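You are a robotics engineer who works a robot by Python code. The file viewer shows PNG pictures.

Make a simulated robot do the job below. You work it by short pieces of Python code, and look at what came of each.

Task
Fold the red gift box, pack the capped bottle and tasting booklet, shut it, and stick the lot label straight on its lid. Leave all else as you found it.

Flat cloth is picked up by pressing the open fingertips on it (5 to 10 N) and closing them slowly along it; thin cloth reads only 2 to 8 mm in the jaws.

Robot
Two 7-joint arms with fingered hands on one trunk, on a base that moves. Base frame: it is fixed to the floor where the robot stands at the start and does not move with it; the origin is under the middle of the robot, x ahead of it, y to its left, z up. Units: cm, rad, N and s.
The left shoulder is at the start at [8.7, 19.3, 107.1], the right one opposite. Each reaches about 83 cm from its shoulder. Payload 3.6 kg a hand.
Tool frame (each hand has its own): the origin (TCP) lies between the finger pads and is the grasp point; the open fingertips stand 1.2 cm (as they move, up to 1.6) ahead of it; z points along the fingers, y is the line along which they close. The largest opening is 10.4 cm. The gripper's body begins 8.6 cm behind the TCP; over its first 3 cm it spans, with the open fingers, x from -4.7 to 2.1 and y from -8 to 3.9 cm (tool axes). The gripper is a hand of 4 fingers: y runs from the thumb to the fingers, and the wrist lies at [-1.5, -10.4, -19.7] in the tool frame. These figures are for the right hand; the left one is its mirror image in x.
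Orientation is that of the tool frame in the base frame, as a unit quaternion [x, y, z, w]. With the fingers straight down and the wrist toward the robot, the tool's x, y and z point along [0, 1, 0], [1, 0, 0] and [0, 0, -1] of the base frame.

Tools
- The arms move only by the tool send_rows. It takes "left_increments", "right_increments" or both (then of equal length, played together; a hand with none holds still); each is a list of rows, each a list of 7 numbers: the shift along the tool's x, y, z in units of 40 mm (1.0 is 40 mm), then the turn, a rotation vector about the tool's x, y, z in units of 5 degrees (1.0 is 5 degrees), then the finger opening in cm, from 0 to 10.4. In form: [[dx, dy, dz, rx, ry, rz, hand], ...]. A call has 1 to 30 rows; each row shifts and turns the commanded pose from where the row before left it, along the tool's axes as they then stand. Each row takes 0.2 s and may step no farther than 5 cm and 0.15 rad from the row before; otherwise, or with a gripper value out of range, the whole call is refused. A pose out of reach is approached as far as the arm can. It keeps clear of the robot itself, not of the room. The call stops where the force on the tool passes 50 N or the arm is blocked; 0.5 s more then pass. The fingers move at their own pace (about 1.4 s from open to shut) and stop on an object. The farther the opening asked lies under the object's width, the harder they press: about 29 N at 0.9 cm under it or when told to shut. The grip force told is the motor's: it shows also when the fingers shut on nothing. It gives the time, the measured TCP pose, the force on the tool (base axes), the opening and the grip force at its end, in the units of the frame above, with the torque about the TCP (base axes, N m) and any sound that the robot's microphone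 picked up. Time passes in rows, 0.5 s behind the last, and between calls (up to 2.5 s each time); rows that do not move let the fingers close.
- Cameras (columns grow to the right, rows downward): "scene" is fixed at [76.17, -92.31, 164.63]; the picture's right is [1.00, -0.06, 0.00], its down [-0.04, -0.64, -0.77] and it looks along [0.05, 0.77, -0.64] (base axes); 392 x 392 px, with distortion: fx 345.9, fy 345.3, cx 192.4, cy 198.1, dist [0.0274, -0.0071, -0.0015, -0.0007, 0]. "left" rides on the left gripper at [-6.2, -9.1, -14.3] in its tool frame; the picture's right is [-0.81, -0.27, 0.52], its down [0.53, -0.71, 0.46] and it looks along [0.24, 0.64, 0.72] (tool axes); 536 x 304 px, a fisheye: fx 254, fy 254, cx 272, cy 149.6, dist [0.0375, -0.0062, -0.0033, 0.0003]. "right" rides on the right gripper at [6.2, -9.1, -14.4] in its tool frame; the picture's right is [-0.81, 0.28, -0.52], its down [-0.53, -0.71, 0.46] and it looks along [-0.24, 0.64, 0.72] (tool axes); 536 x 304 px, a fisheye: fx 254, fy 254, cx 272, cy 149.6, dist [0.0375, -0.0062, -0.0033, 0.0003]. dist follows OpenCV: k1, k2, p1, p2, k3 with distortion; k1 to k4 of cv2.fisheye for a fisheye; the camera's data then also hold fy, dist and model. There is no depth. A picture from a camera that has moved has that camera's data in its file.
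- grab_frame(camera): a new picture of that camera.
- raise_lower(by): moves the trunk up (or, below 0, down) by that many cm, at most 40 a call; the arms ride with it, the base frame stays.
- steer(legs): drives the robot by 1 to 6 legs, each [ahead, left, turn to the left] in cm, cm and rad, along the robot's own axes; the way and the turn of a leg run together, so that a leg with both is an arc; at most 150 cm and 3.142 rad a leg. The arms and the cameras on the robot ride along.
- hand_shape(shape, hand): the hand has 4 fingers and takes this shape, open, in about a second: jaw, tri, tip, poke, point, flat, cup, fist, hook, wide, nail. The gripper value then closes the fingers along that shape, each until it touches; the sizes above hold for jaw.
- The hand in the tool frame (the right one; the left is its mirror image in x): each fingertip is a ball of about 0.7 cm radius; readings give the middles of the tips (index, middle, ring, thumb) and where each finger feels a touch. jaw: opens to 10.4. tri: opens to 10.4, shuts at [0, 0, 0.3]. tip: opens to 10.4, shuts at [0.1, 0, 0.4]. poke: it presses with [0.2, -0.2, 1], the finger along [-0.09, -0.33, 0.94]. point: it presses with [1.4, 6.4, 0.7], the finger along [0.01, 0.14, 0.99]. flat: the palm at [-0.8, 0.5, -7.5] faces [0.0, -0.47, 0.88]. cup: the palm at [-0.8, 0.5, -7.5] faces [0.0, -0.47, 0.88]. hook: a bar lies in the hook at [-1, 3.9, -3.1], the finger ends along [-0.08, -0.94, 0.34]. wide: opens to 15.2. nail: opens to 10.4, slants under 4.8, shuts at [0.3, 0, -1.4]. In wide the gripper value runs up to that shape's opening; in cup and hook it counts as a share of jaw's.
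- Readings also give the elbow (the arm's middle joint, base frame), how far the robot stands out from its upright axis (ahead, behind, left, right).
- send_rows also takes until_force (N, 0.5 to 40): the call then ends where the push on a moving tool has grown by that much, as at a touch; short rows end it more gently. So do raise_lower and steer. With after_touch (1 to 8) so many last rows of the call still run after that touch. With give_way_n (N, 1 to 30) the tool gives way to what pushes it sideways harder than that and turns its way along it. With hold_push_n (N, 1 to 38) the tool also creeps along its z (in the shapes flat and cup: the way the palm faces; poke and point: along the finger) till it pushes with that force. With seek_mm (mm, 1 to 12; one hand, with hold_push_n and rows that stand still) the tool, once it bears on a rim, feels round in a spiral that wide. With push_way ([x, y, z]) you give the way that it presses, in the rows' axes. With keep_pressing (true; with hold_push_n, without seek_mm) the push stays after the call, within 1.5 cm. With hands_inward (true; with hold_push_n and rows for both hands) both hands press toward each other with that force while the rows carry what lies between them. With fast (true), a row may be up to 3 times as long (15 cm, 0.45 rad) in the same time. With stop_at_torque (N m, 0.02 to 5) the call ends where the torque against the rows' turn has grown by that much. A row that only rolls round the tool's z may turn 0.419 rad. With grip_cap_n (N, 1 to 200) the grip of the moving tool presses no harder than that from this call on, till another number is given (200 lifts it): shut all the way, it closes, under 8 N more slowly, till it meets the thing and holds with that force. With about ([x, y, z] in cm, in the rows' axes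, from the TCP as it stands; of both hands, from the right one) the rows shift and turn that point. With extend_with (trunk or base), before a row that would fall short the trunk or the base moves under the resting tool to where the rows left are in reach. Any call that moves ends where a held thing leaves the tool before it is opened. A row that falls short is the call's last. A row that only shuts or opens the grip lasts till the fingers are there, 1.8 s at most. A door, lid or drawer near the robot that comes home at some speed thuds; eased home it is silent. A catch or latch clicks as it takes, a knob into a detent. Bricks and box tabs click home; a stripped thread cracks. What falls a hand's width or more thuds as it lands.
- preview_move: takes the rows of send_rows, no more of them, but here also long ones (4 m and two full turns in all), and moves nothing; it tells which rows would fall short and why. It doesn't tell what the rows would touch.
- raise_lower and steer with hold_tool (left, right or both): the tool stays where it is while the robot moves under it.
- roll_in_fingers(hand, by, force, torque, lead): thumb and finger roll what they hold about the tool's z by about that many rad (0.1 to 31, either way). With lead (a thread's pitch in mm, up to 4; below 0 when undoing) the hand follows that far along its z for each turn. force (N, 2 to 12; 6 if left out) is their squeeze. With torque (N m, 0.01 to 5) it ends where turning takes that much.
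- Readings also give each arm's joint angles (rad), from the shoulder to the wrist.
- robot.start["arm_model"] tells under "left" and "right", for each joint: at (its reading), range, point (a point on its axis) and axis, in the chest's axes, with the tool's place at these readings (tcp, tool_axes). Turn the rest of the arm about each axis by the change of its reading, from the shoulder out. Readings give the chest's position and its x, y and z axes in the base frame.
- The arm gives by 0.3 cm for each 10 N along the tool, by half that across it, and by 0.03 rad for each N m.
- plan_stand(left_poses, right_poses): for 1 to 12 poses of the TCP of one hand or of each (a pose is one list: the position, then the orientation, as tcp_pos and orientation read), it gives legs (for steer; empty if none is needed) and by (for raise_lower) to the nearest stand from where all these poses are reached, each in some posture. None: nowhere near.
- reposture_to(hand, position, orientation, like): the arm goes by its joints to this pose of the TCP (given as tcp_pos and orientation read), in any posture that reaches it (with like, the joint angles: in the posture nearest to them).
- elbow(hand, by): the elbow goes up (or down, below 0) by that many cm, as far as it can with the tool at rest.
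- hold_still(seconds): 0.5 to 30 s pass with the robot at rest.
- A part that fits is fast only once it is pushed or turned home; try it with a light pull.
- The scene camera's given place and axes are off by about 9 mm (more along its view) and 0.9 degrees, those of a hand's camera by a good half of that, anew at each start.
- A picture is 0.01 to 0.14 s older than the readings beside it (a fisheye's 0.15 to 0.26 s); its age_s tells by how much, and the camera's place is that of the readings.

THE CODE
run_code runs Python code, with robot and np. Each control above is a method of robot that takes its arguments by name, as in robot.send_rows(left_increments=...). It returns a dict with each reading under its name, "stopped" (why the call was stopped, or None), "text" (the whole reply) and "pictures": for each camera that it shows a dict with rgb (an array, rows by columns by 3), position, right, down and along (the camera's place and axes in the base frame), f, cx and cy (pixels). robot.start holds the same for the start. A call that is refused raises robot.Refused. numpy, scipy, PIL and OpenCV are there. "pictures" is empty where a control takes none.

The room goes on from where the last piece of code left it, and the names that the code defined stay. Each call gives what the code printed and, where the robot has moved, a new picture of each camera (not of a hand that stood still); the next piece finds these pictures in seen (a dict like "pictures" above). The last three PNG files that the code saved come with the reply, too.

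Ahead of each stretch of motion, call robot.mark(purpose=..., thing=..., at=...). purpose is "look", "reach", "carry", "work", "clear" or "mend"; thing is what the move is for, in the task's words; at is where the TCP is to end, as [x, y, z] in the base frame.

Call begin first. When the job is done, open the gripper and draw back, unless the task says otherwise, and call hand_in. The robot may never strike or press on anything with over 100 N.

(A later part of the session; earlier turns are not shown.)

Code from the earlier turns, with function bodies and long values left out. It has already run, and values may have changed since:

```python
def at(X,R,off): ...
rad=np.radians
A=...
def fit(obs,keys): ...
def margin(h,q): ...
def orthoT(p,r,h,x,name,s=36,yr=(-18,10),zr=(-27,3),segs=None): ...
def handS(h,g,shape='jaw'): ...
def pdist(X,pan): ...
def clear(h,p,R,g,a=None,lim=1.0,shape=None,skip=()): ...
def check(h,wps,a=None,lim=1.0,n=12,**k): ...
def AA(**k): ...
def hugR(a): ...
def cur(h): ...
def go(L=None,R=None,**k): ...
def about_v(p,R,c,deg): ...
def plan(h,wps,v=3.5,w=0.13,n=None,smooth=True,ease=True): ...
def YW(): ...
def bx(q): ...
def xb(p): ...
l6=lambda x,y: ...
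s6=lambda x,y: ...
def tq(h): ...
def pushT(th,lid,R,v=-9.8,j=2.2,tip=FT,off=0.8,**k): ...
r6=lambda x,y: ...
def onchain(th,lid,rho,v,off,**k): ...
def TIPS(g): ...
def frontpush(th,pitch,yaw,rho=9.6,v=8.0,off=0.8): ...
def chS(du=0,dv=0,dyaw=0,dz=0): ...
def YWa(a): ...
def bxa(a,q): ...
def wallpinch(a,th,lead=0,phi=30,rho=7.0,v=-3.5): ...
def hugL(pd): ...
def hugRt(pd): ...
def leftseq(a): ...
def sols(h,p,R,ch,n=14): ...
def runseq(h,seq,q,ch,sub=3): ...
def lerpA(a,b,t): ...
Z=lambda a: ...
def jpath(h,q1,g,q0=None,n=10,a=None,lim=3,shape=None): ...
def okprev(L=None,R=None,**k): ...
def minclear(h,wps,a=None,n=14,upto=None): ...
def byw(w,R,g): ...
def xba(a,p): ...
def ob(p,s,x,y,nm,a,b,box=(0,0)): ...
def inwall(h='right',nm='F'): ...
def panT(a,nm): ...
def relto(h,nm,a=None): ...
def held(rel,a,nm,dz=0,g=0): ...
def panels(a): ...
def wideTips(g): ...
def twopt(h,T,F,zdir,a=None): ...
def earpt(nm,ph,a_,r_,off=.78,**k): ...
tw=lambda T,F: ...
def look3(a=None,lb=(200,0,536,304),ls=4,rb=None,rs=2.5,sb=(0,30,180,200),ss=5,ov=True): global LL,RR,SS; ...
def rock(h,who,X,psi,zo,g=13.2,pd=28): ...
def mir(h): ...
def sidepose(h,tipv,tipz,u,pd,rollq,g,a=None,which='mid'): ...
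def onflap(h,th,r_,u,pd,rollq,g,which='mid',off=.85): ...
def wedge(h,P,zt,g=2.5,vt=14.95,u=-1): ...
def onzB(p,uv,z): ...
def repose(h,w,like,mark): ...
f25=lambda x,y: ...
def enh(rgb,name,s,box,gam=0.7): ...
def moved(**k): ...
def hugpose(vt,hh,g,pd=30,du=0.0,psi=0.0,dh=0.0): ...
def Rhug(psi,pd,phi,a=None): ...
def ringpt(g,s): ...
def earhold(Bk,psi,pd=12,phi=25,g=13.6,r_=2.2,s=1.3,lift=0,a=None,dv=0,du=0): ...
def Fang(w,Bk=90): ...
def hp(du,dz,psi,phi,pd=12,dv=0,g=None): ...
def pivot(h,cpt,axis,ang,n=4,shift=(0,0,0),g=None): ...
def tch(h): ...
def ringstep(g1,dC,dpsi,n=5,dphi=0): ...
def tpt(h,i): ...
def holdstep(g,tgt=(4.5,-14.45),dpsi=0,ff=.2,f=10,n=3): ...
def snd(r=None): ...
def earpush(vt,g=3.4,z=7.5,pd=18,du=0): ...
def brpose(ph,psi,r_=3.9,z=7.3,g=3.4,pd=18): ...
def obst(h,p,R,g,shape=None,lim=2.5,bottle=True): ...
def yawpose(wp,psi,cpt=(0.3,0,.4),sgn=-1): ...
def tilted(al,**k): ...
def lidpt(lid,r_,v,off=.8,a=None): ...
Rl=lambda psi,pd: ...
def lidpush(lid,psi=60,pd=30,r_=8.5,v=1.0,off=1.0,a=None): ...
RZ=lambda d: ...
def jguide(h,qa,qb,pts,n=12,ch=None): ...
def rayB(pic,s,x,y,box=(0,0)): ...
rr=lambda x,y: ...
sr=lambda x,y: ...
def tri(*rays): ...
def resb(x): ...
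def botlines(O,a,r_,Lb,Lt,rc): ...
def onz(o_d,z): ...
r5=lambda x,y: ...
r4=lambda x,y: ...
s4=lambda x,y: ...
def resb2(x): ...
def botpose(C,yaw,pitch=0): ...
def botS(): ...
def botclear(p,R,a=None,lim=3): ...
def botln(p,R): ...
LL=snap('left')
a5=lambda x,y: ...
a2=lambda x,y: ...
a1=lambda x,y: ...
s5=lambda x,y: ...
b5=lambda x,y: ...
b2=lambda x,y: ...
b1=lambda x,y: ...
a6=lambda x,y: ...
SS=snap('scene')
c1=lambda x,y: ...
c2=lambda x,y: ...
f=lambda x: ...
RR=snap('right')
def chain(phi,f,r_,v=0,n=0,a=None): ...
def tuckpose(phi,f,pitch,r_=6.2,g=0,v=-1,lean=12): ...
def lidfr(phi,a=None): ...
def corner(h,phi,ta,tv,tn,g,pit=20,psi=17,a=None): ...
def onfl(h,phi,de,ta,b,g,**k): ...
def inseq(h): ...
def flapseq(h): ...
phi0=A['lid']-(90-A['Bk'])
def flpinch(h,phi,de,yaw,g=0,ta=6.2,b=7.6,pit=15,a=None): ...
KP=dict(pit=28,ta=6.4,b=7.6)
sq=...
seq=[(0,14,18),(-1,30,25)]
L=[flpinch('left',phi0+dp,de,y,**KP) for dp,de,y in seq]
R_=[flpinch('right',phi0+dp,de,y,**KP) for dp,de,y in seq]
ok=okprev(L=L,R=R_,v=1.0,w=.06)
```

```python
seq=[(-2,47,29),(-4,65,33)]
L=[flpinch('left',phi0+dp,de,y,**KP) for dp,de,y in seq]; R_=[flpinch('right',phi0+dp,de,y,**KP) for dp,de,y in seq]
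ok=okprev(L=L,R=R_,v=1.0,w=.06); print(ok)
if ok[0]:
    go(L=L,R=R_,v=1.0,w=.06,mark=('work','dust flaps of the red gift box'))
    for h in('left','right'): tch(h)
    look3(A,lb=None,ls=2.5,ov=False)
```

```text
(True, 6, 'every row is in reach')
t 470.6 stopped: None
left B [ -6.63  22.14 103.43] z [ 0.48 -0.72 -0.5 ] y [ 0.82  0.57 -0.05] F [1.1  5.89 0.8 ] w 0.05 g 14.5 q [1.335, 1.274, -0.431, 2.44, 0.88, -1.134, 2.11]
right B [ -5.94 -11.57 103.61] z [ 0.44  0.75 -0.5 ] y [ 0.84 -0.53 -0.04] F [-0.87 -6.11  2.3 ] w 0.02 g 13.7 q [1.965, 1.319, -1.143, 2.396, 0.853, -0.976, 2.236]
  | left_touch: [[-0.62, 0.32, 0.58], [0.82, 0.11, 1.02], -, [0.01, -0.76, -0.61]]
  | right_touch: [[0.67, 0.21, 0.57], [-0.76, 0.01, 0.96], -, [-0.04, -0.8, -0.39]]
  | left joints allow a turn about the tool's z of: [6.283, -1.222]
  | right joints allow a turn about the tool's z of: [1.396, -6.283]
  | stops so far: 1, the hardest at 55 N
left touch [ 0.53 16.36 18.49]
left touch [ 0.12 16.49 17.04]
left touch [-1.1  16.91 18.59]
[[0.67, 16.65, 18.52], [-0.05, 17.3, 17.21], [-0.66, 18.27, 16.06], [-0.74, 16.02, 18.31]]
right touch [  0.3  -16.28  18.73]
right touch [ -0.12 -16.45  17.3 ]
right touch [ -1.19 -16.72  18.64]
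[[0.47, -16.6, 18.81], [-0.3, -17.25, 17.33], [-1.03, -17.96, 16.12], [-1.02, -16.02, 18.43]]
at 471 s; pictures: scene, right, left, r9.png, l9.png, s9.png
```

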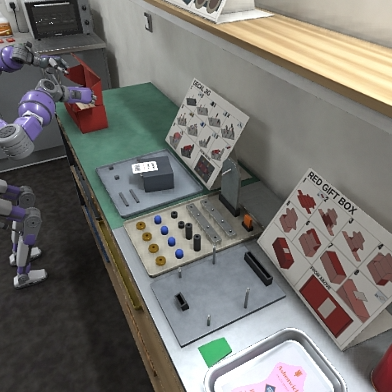

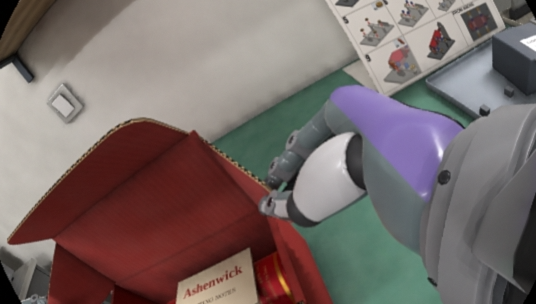

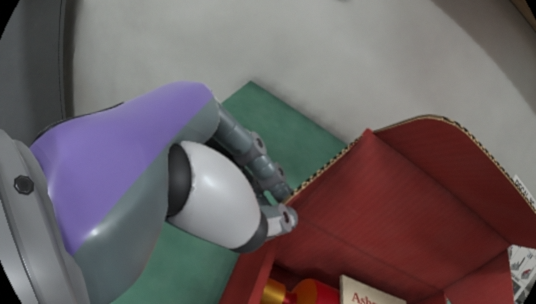

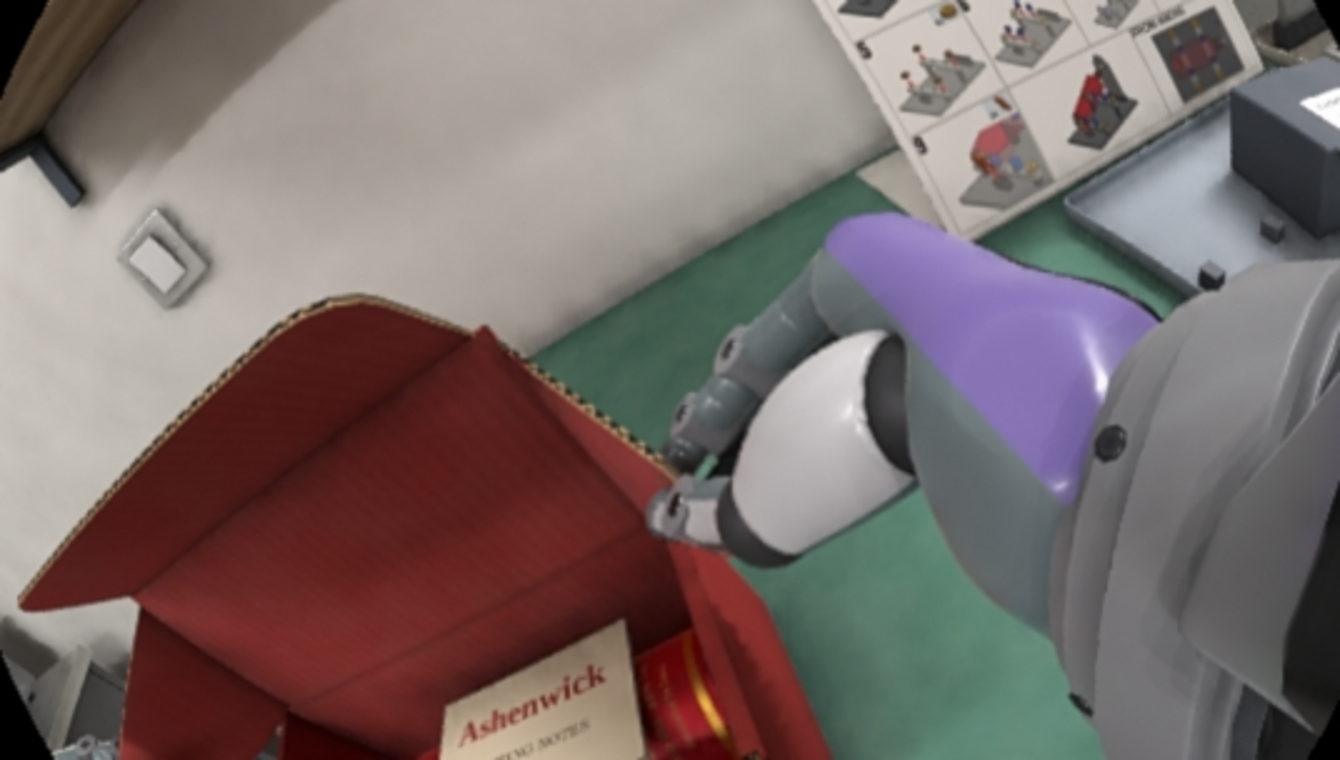

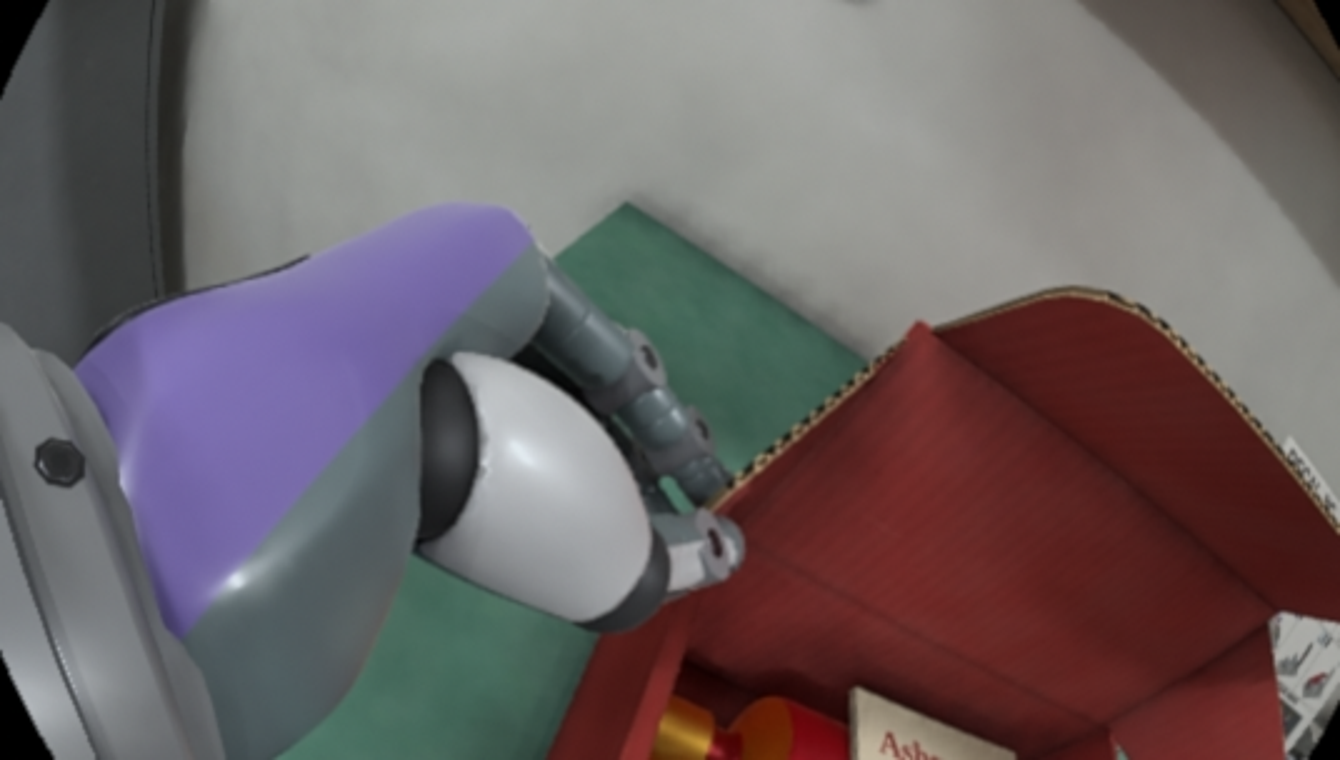

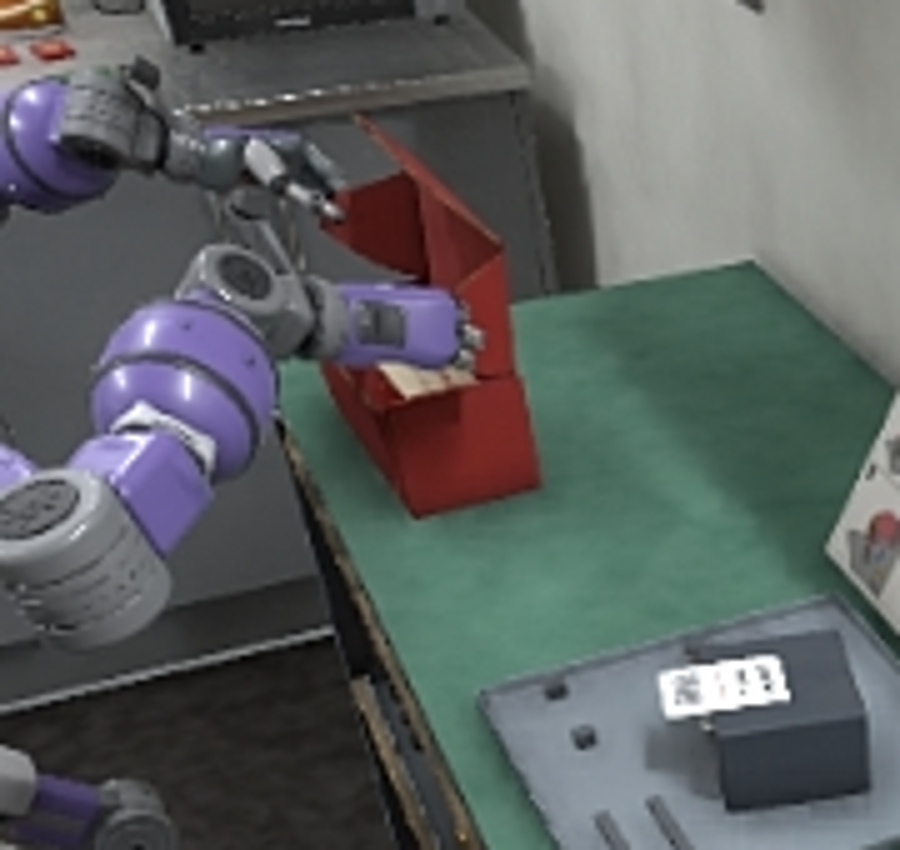

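```python
def idxfl(h,phi,de,ta,b,g,yaw,pit=28,off=.85,a=None):
    a=a or A; s=1 if h=='left' else -1; H,d,n=lidfr(phi,a); V=np.array([0,s,0.]); R=corner(h,phi,0,0,0,1,pit=pit,psi=-yaw,a=a)[1]
    X=H+ta*d+(13.18+b*np.cos(rad(de))+off*np.sin(rad(de)))*V+(-b*np.sin(rad(de))+off*np.cos(rad(de)))*n
    tp=wideTips(g)[0].copy(); tp[0]*=-s
    return (at(bxa(a,X),R,tp),R,g)
ph=phi0-3
def pathA(h):
    return [idxfl(h,ph,79,6.8,7.0,2.0,30)+(2,),idxfl(h,ph,91,6.8,7.0,4.0,24)+(2,)]
def pathB(h):
    return [idxfl(h,ph,66,7,7.2,4.6,15,pit=23),corner(h,ph,7.4,22.3,-9.0,5.6,pit=18,psi=3),corner(h,ph,7.2,22.3,-4.6,6.0,pit=15,psi=17)]
for h in('left','right'):
    for w,de in zip(pathA(h)+pathB(h),(79,91,66,47,47)):
        a=dict(A,lid=A['lid']+3,dL=de,dR=de)
        print(h,w[0].round(1),clear(h,w[0],w[1],w[2],a,lim=1.0,shape='wide'))
print(okprev(L=pathA('left')+pathB('left'),R=pathA('right')+pathB('right'),v=2,w=.1))
```

```text
left [ -8.3  20.3 103.3] {'dL:indextip': 0.2, 'dL:thumbtip': 0.2, 'dL:middletip': 0.8}
left [ -9.5  18.6 103.4] {'dL:indextip': 0.1, 'dL:middletip': 0.8}
left [ -9.1  21.9 103.5] {'dL:indextip': 0.4, 'dL:middletip': 0.9}
left [ -5.4  27.8 104.2] {}
left [ -0.8  27.  103.8] {}
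right [ -7.5  -9.8 103.3] {'dR:indextip': 0.2, 'dR:thumbtip': 0.2, 'dR:middletip': 0.8}
right [ -8.8  -8.2 103.4] {'dR:indextip': 0.1, 'dR:middletip': 0.8}
right [ -8.3 -11.5 103.5] {'dR:indextip': 0.4, 'dR:middletip': 0.9}
right [ -4.2 -17.1 104.2] {}
right [  0.2 -16.1 103.8] {}
(True, 14, 'every row is in reach')
at 471 s; pictures: scene
```

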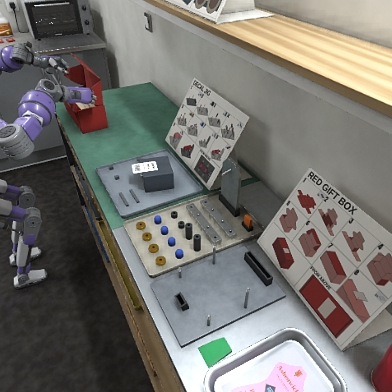

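```python
def pathA(h):
    return [idxfl(h,ph,77,6.8,7.0,2.6,30)+(3,),idxfl(h,ph,90,6.8,7.0,4.2,24)+(2,)]
L,R_=pathA('left'),pathA('right')
ok=okprev(L=L,R=R_,v=1.2,w=.08); print(ok)
if ok[0]:
    r=go(L=L,R=R_,v=1.2,w=.08,mark=('work','dust flaps of the red gift box'))
    for h in('left','right'): tch(h)
    look3(A,lb=None,ls=2.5,ov=False)
```

```text
(True, 7, 'every row is in reach')
t 473.3 stopped: None
left B [ -9.52  18.46 103.24] z [ 0.36 -0.8  -0.49] y [ 0.9   0.43 -0.04] F [ 0.8   0.29 -0.3 ] w 4.23 g 0.0 q [1.295, 1.295, -0.415, 2.494, 0.956, -1.012, 2.035]
right B [ -8.9   -8.04 103.41] z [ 0.32  0.82 -0.48] y [ 0.92 -0.38 -0.03] F [ 0.4  -1.73  1.  ] w 4.28 g 0.1 q [1.939, 1.332, -1.136, 2.449, 0.911, -0.857, 2.152]
  | left_touch: [[-1.03, 3.06, 1.2], -, -, -]
  | right_touch: [[0.89, 2.98, 1.17], -, -, -]
  | left joints allow a turn about the tool's z of: [6.283, -1.396]
  | right joints allow a turn about the tool's z of: [1.571, -6.283]
  | stops so far: 1, the hardest at 55 N
left touch [ 0.27 13.07 18.28]
[[-0.25, 13.86, 18.25], [-0.72, 14.52, 16.87], [-1.27, 15.56, 15.61], [-5.77, 11.82, 18.01]]
right touch [  0.11 -13.13  18.35]
[[-0.3, -13.84, 18.43], [-0.72, -14.57, 17.0], [-1.27, -15.62, 15.66], [-5.72, -11.84, 18.15]]
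at 473 s; pictures: scene, right, left, r9.png, l9.png, s9.png
```

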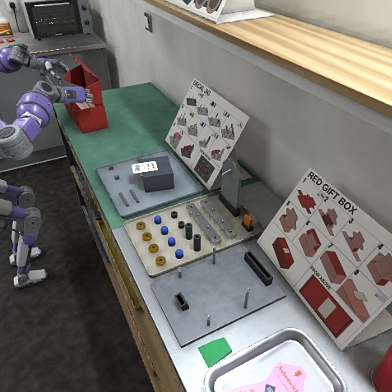

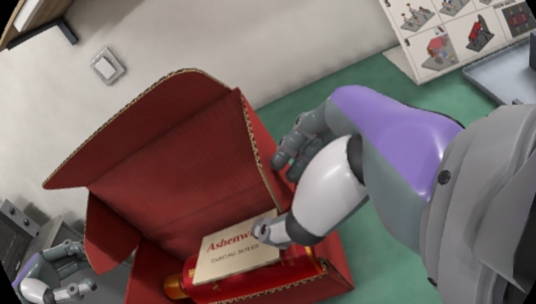

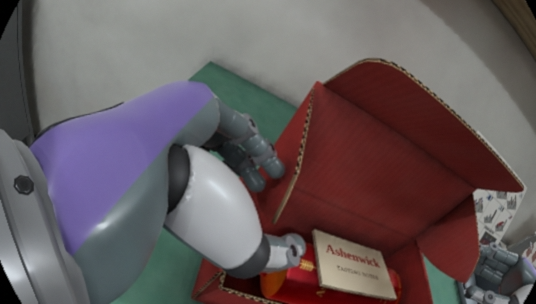

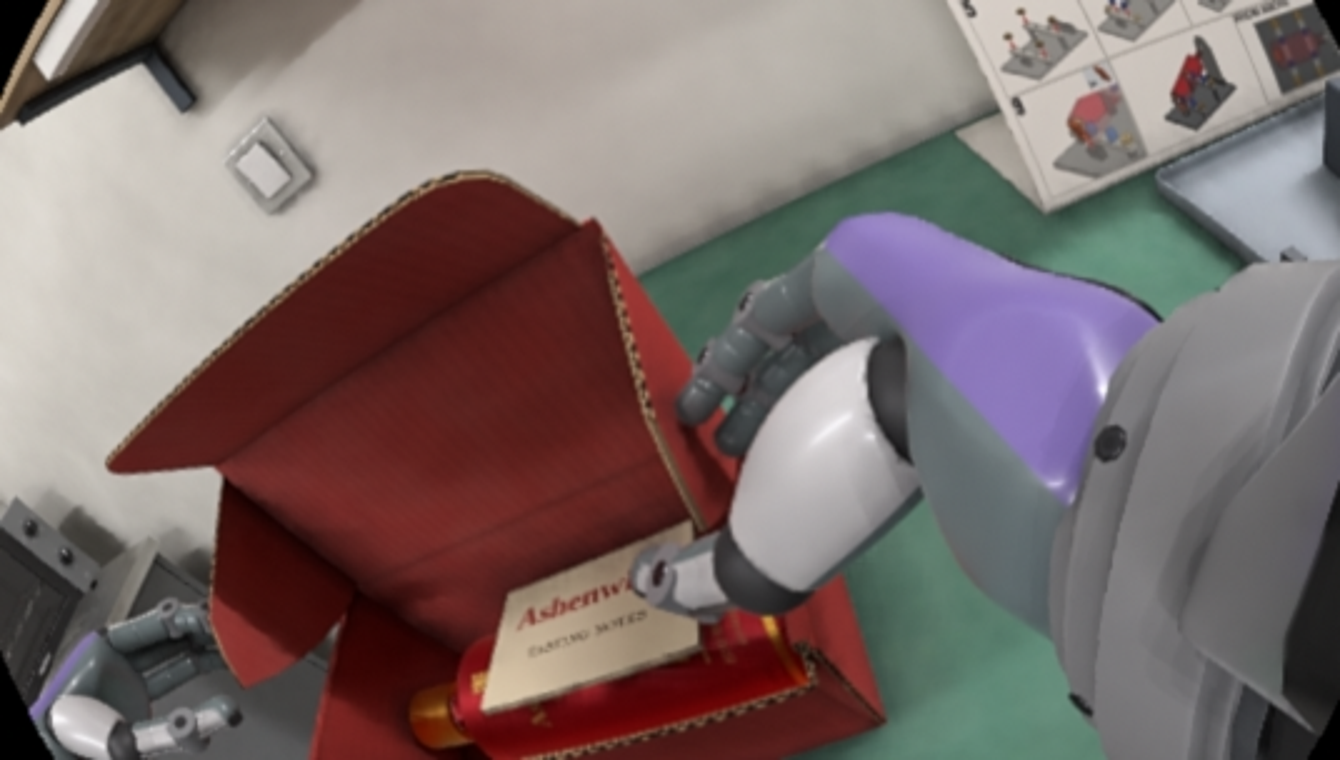

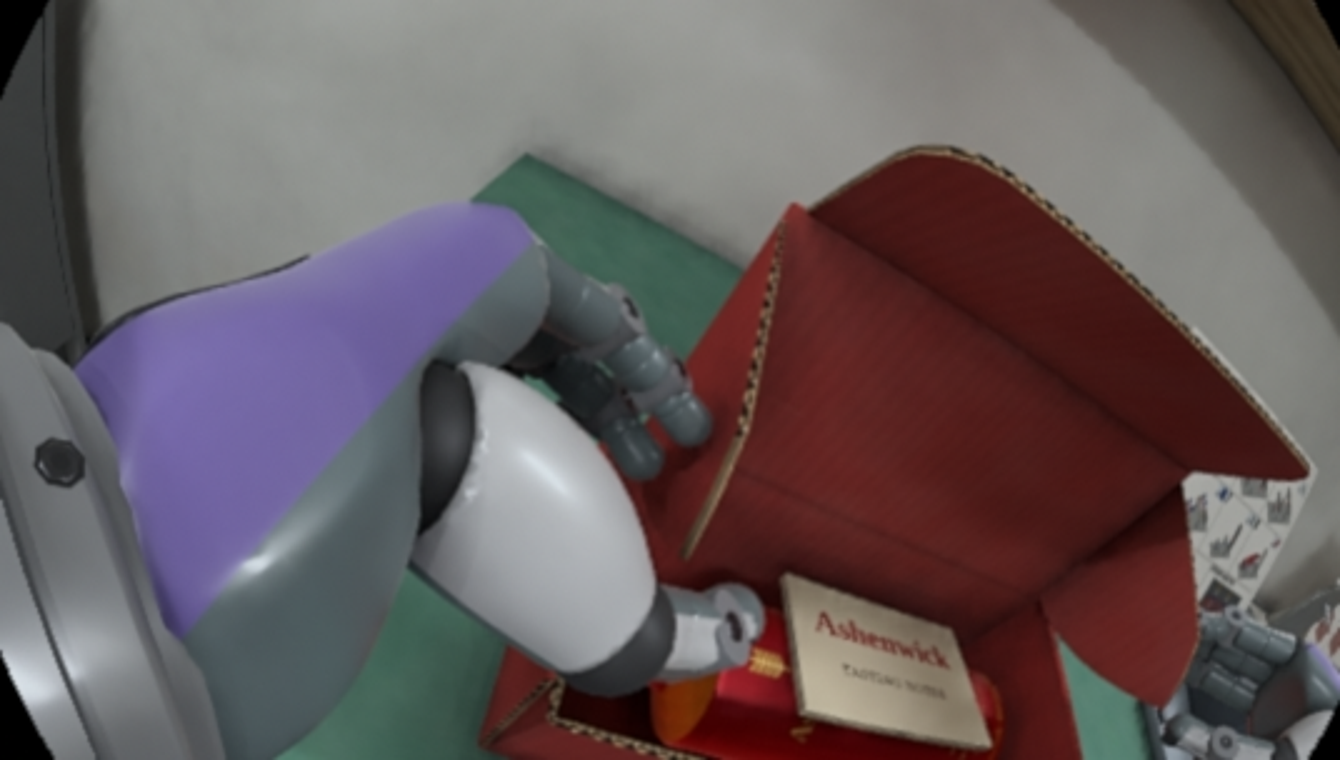

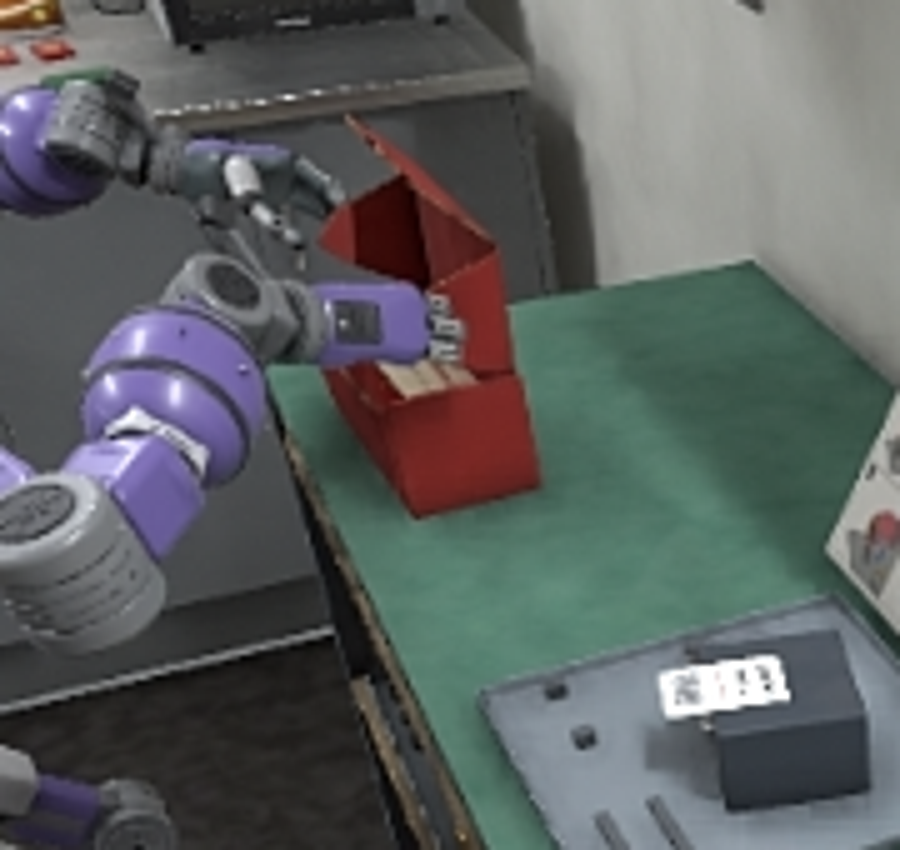

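```python
def pathB(h):
    return [idxfl(h,ph,68,7,7.2,4.6,15,pit=23),corner(h,ph,7.4,22.0,-9.3,5.6,pit=18,psi=3),corner(h,ph,7.2,22.0,-4.8,6.0,pit=15,psi=17)]
L,R_=pathB('left'),pathB('right')
ok=okprev(L=L,R=R_,v=2.2,w=.11); print(ok)
if ok[0]:
    r=go(L=L,R=R_,v=2.2,w=.11,mark=('reach','dust flaps and lid of the red gift box'))
    for h in('left','right'): tch(h)
    look3(A,lb=None,ls=2.5,ov=False)
```

```text
(True, 9, 'every row is in reach')
t 476.2 stopped: None
left B [ -0.96  26.65 103.9 ] z [-0.27 -0.93 -0.25] y [ 0.96 -0.27 -0.04] F [0.03 0.76 0.6 ] w 5.82 g 0.0 q [1.55, 0.997, -0.557, 1.353, 2.29, -1.211, 0.379]
right B [  0.18 -15.8  103.63] z [-0.32  0.92 -0.25] y [ 0.95  0.32 -0.04] F [-0.54  0.03  0.1 ] w 5.95 g 0.1 q [1.845, 1.009, -1.04, 1.281, 2.55, -1.114, 0.213]
  | left joints allow a turn about the tool's z of: [1.396, -1.571]
  | right joints allow a turn about the tool's z of: [1.745, -1.222]
  | stops so far: 1, the hardest at 55 N
[[8.83, 19.61, 18.98], [9.02, 20.01, 17.45], [9.21, 20.76, 15.99], [1.87, 22.06, 18.79]]
[[9.06, -19.62, 18.88], [9.1, -20.05, 17.18], [9.35, -20.81, 15.63], [1.98, -22.08, 18.53]]
at 476 s; pictures: scene, right, left, r9.png, l9.png, s9.png
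```

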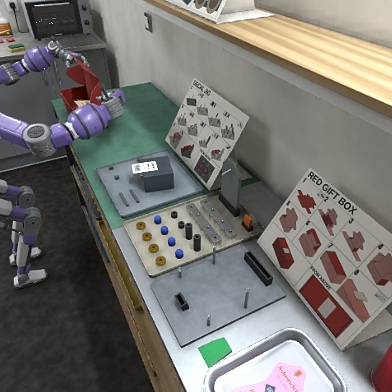

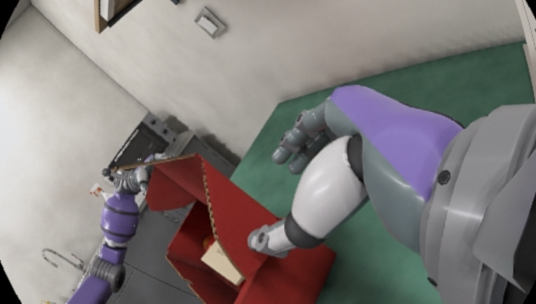

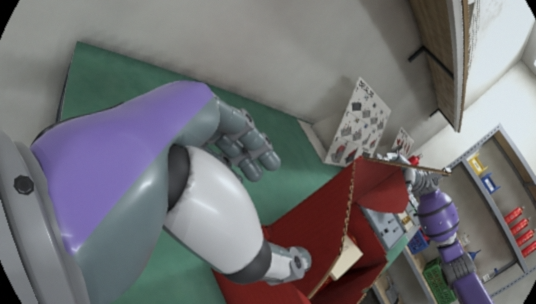

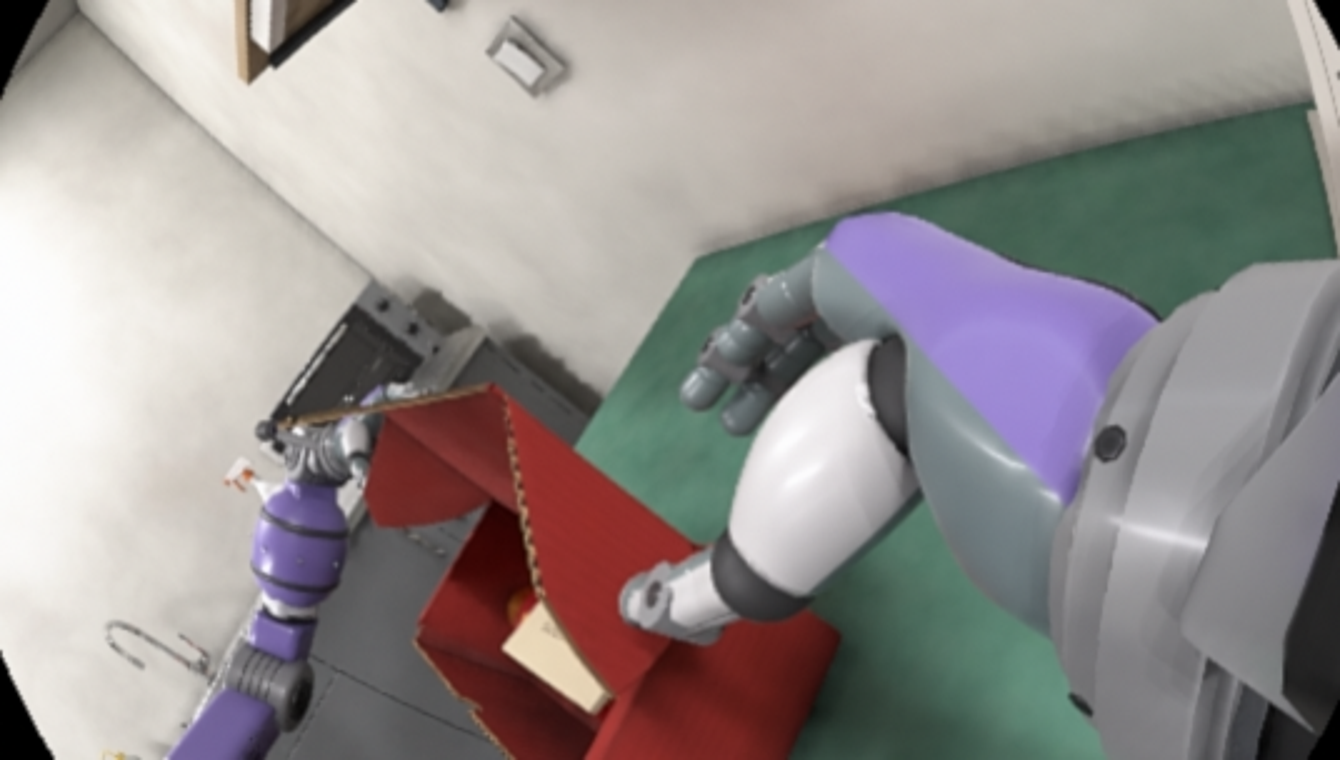

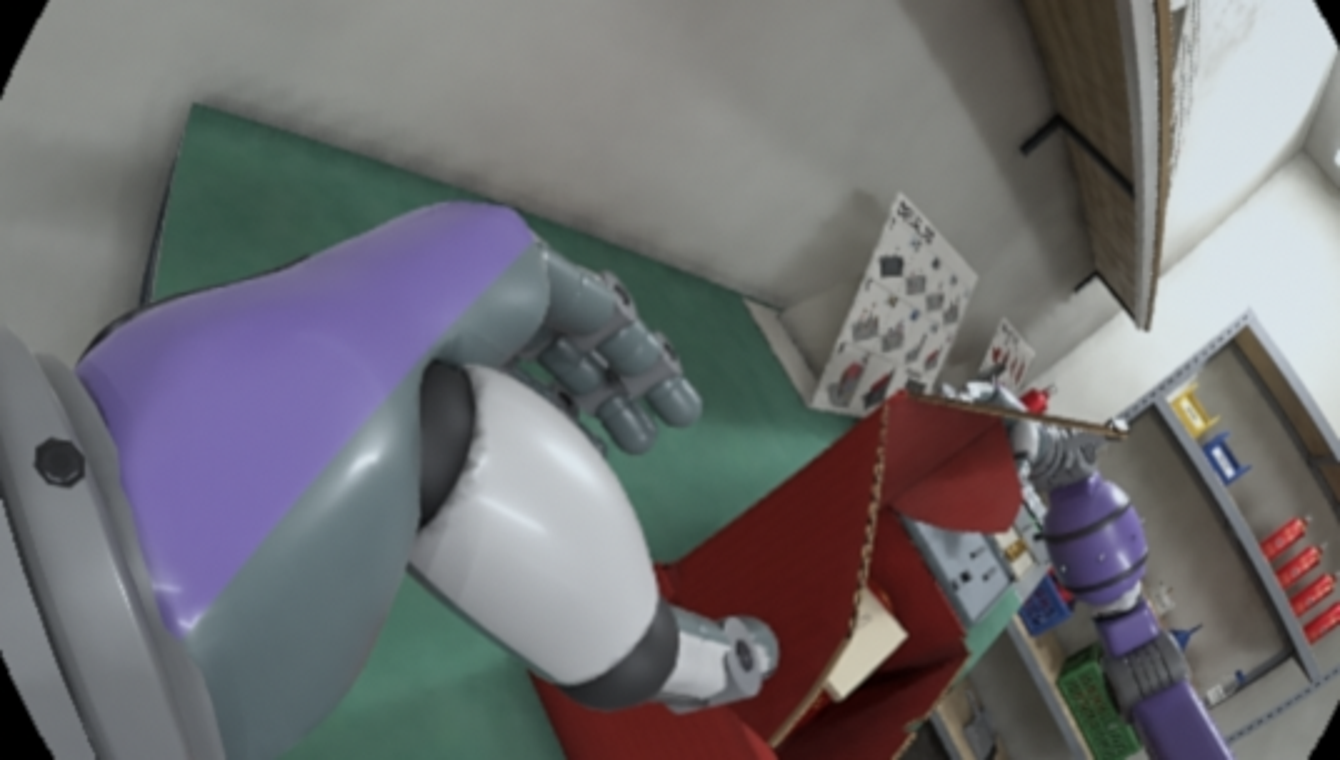

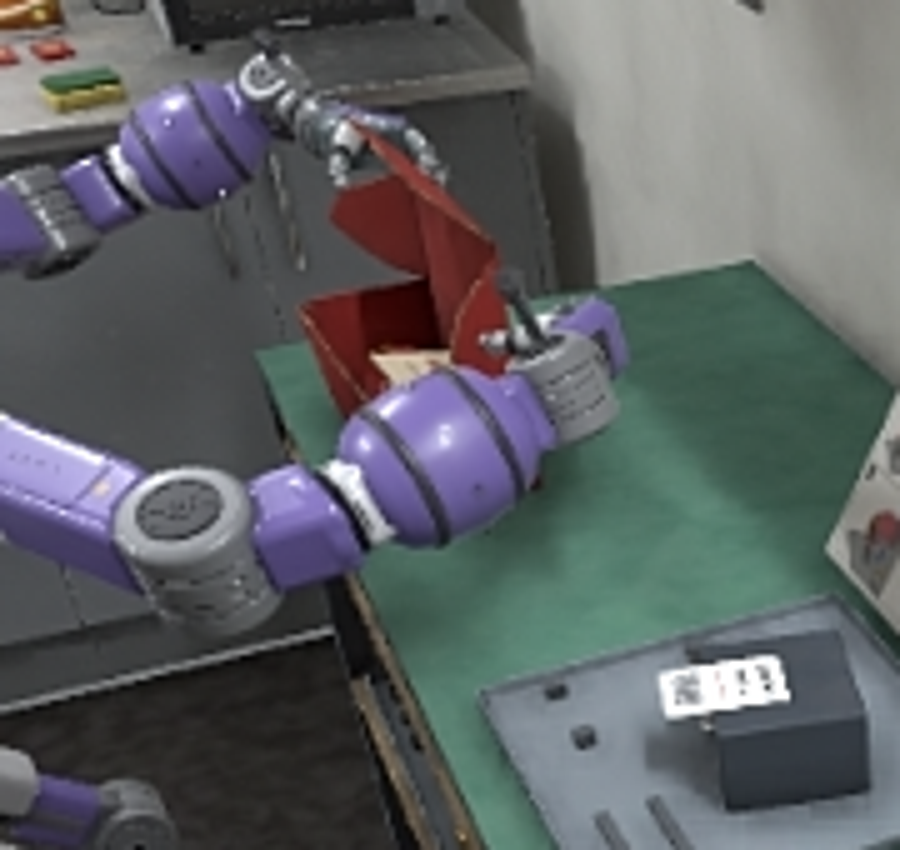

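```python
A.update(dL=47,dR=47,lid=0)
obs=[ob(RR,2.5,495,386,'lid',-13.18,11.9),ob(RR,2.5,614,694,'dR',5.15,10.25),ob(RR,2.5,541,595,'dR',8.7,7.9),ob(RR,2.5,380,527,'dL',5.15,10.25),ob(RR,2.5,416,640,'F',13.8,11.35),ob(RR,2.5,840,635,'base',-14.35,6.3),
     ob(LL,2.5,905,391,'lid',13.18,11.9),ob(LL,2.5,775,745,'dL',5.15,10.25),ob(LL,2.5,853,632,'dL',8.7,7.9),ob(LL,2.5,1010,532,'dR',5.15,10.25),
     ob(SS,5,301,303,'F',13.8,11.35,(0,30)),ob(SS,5,331,215,'dL',5.15,10.25,(0,30))]
fit(obs,['du','dv','yaw','lid','dL','dR'])
look3(A,lb=None,ls=2.5,ov=True)
```

```text
{'du': -5.97, 'dv': 5.26, 'yaw': 1.02, 'lid': 0.39, 'dL': 47.86, 'dR': 46.75} res [-1.8 -0.2  1.3  1.5 -3.4 -2.4 -0.2 -0.3 -2.9 -0.6  0.7 -0.7 -0.4  0.5 -0.5  0.4  6.  -2.8 -2.6  1.1 -1.5 -0.1 -0.5  0.7]
at 476 s; pictures: r9.png, l9.png, s9.png
```

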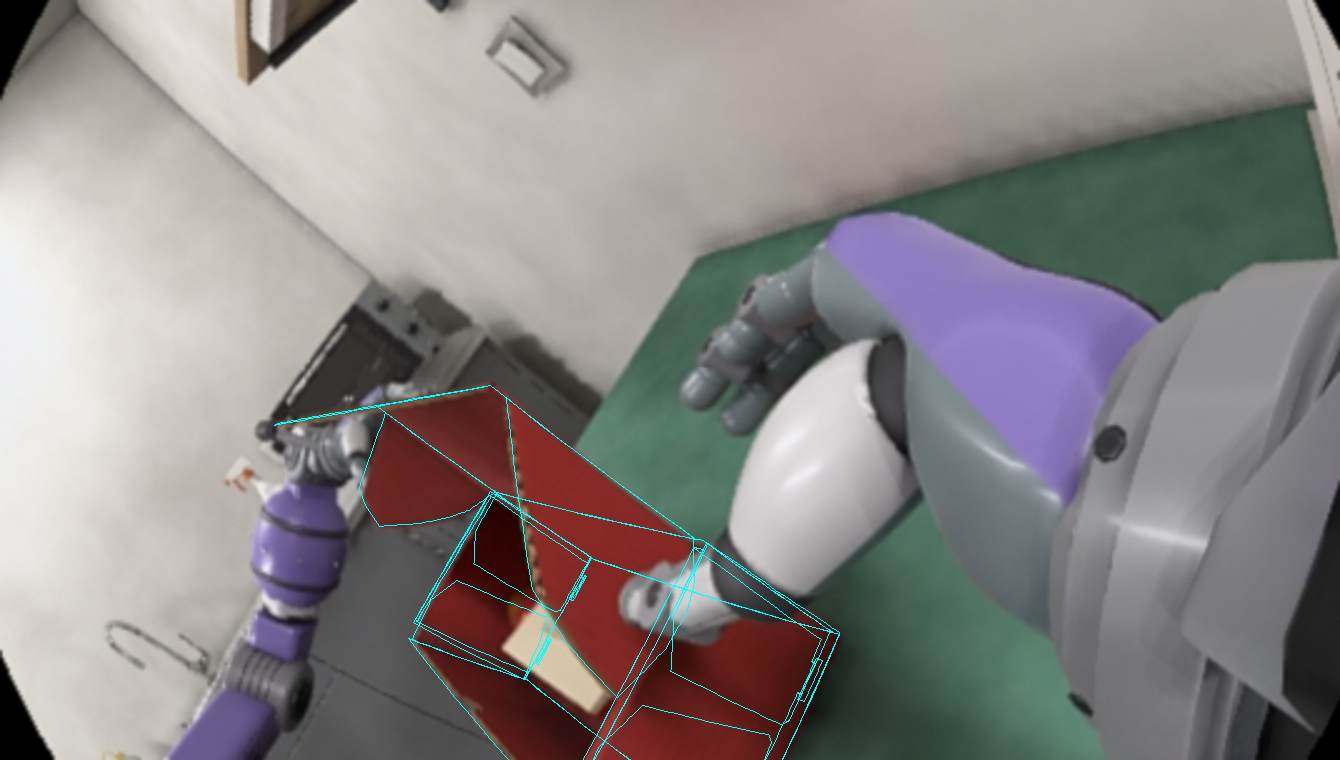

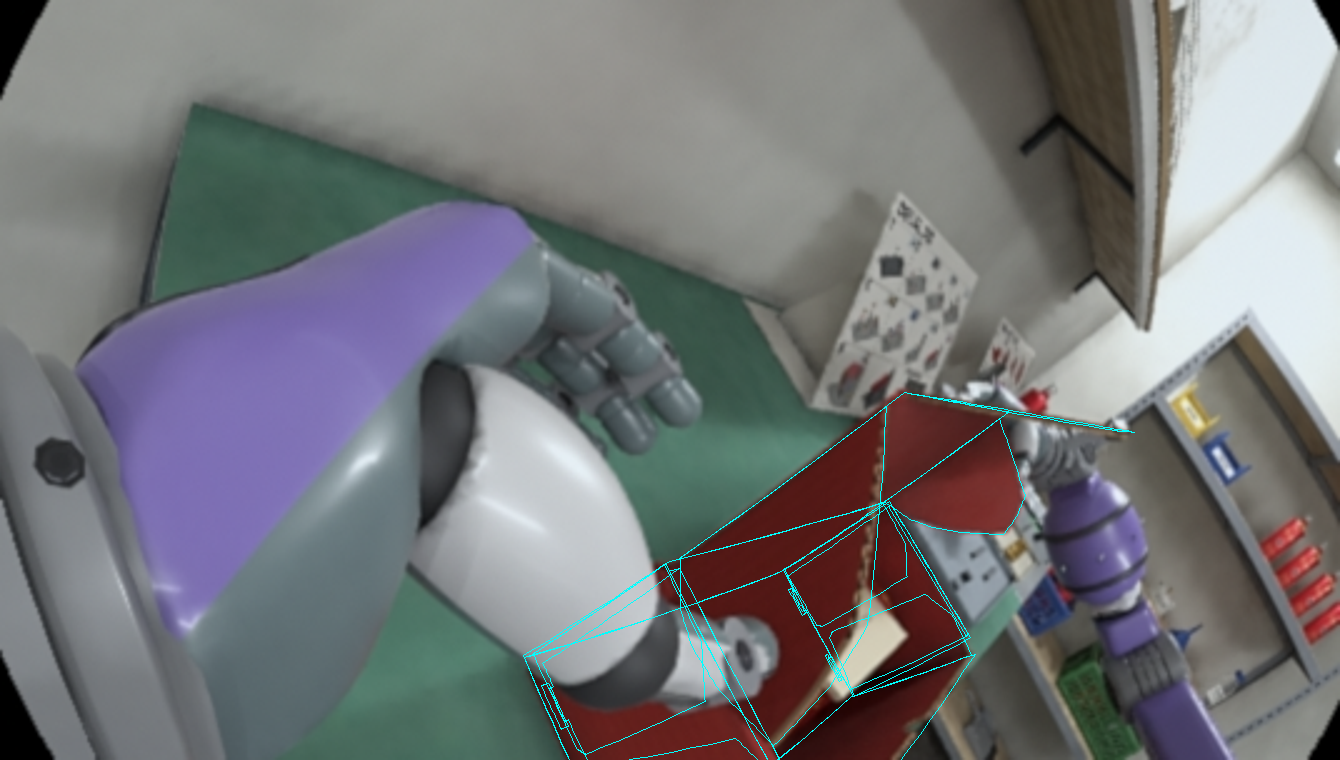

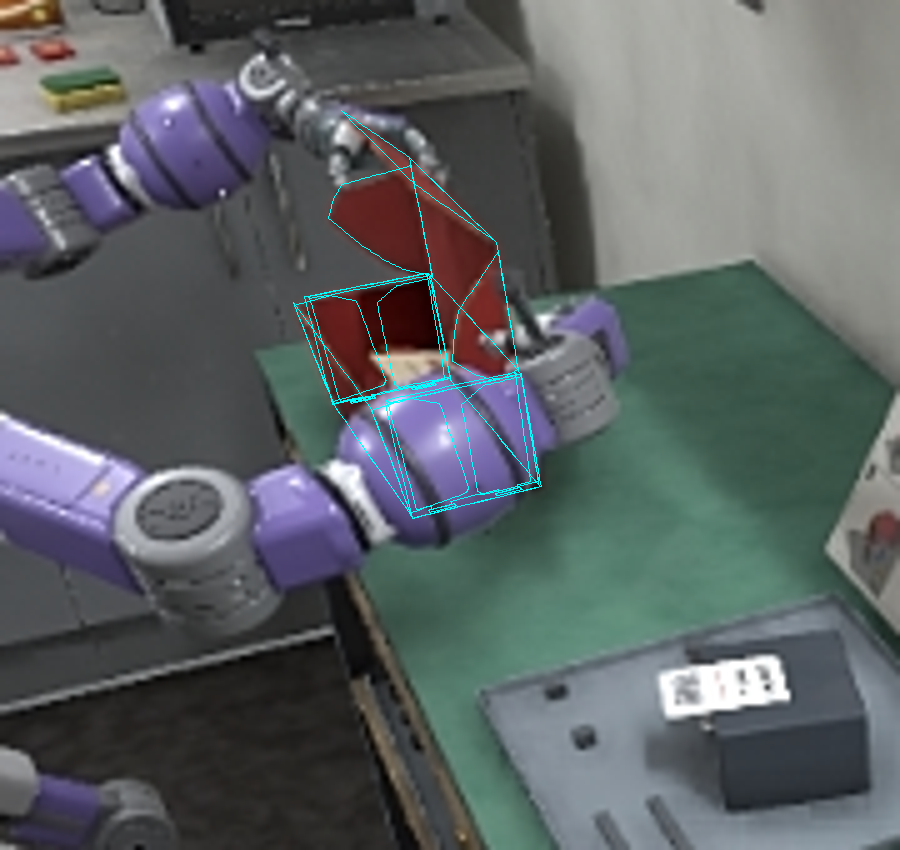

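```python
ph=0.0
def pathC(h):
    return [onfl(h,ph,50,7.2,6.9,6.0,pit=15),onfl(h,ph,72,7.3,6.0,6.2,pit=15),onfl(h,ph+1,92,7.5,5.0,5.6,pit=15),onfl(h,ph+3,93,7.5,5.0,4.8,pit=15)]
for h in('left','right'):
    for w,de,l in zip(pathC(h),(50,72,92,93),(1,1,2,4)):
        print(h,w[0].round(1),clear(h,w[0],w[1],w[2],dict(A,lid=l,dL=de,dR=de),lim=.8,shape='wide'))
L,R_=pathC('left'),pathC('right')
ok=okprev(L=L,R=R_,v=1.5,w=.1); print(ok)
if ok[0]:
    r=go(L=L,R=R_,v=1.5,w=.1,mark=('work','dust flaps of the red gift box'))
    for h in('left','right'): tch(h)
    A.update(dL=94,dR=94,lid=4)
    look3(A,lb=None,ls=2.5,ov=True)
```

```text
left [ -1.   22.8 103.8] {'dL:thumbtip': 0.1}
left [ -1.6  20.3 103.9] {'dL:thumbtip': 0.1}
left [ -1.5  18.4 104.1] {'dL:thumbtip': 0.1}
left [ -2.2  18.5 104. ] {'lid:indextip': 0.1, 'lid:middletip': 0.2, 'lid:ringtip': 0.5, 'dL:thumbtip': 0.1, 'dL:indextip': 0.6, 'dL:ringtip': 0.6, 'dL:middletip': 0.7}
right [ -0.4 -12.1 103.8] {'dR:thumbtip': 0.1}
right [ -1.   -9.7 103.9] {'dR:thumbtip': 0.1}
right [ -1.   -7.8 104.1] {'dR:thumbtip': 0.1}
right [ -1.7  -7.8 104. ] {'lid:indextip': 0.1, 'lid:middletip': 0.2, 'lid:ringtip': 0.5, 'dR:thumbtip': 0.1, 'dR:indextip': 0.6, 'dR:ringtip': 0.6, 'dR:middletip': 0.7}
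(True, 8, 'every row is in reach')
t 478.3 stopped: None
left B [ -2.14  18.36 104.06] z [-0.25 -0.93 -0.27] y [ 0.96 -0.28  0.05] F [0.65 0.69 0.4 ] w 3.9 g 5.3 q [1.485, 0.955, -0.567, 1.616, 2.18, -0.97, 0.461]
right B [ -1.59  -7.77 104.03] z [-0.28  0.92 -0.28] y [0.95 0.31 0.05] F [ 0.83 -0.83 -0.8 ] w 3.84 g 5.2 q [1.813, 1.011, -1.059, 1.578, 2.473, -0.819, 0.272]
  | left_touch: [[-0.57, 2.04, 0.52], -, -, [-0.34, -1.82, 0.88]]
  | right_touch: [[0.76, 2.01, 0.47], -, -, [0.39, -1.94, 0.99]]
  | left joints allow a turn about the tool's z of: [1.745, -2.094]
  | right joints allow a turn about the tool's z of: [2.094, -1.745]
  | stops so far: 1, the hardest at 55 N
left touch [ 5.8  11.81 19.39]
left touch [ 2.04 12.67 18.89]
[[6.31, 11.86, 19.48], [6.67, 12.29, 17.9], [6.87, 12.91, 16.48], [2.39, 13.46, 18.73]]
right touch [  5.85 -11.89  19.57]
right touch [  1.98 -12.65  18.86]
[[6.4, -11.82, 19.49], [6.74, -12.37, 17.78], [6.98, -13.01, 16.37], [2.49, -13.44, 18.72]]
at 478 s; pictures: scene, right, left, r9.png, l9.png, s9.png
```

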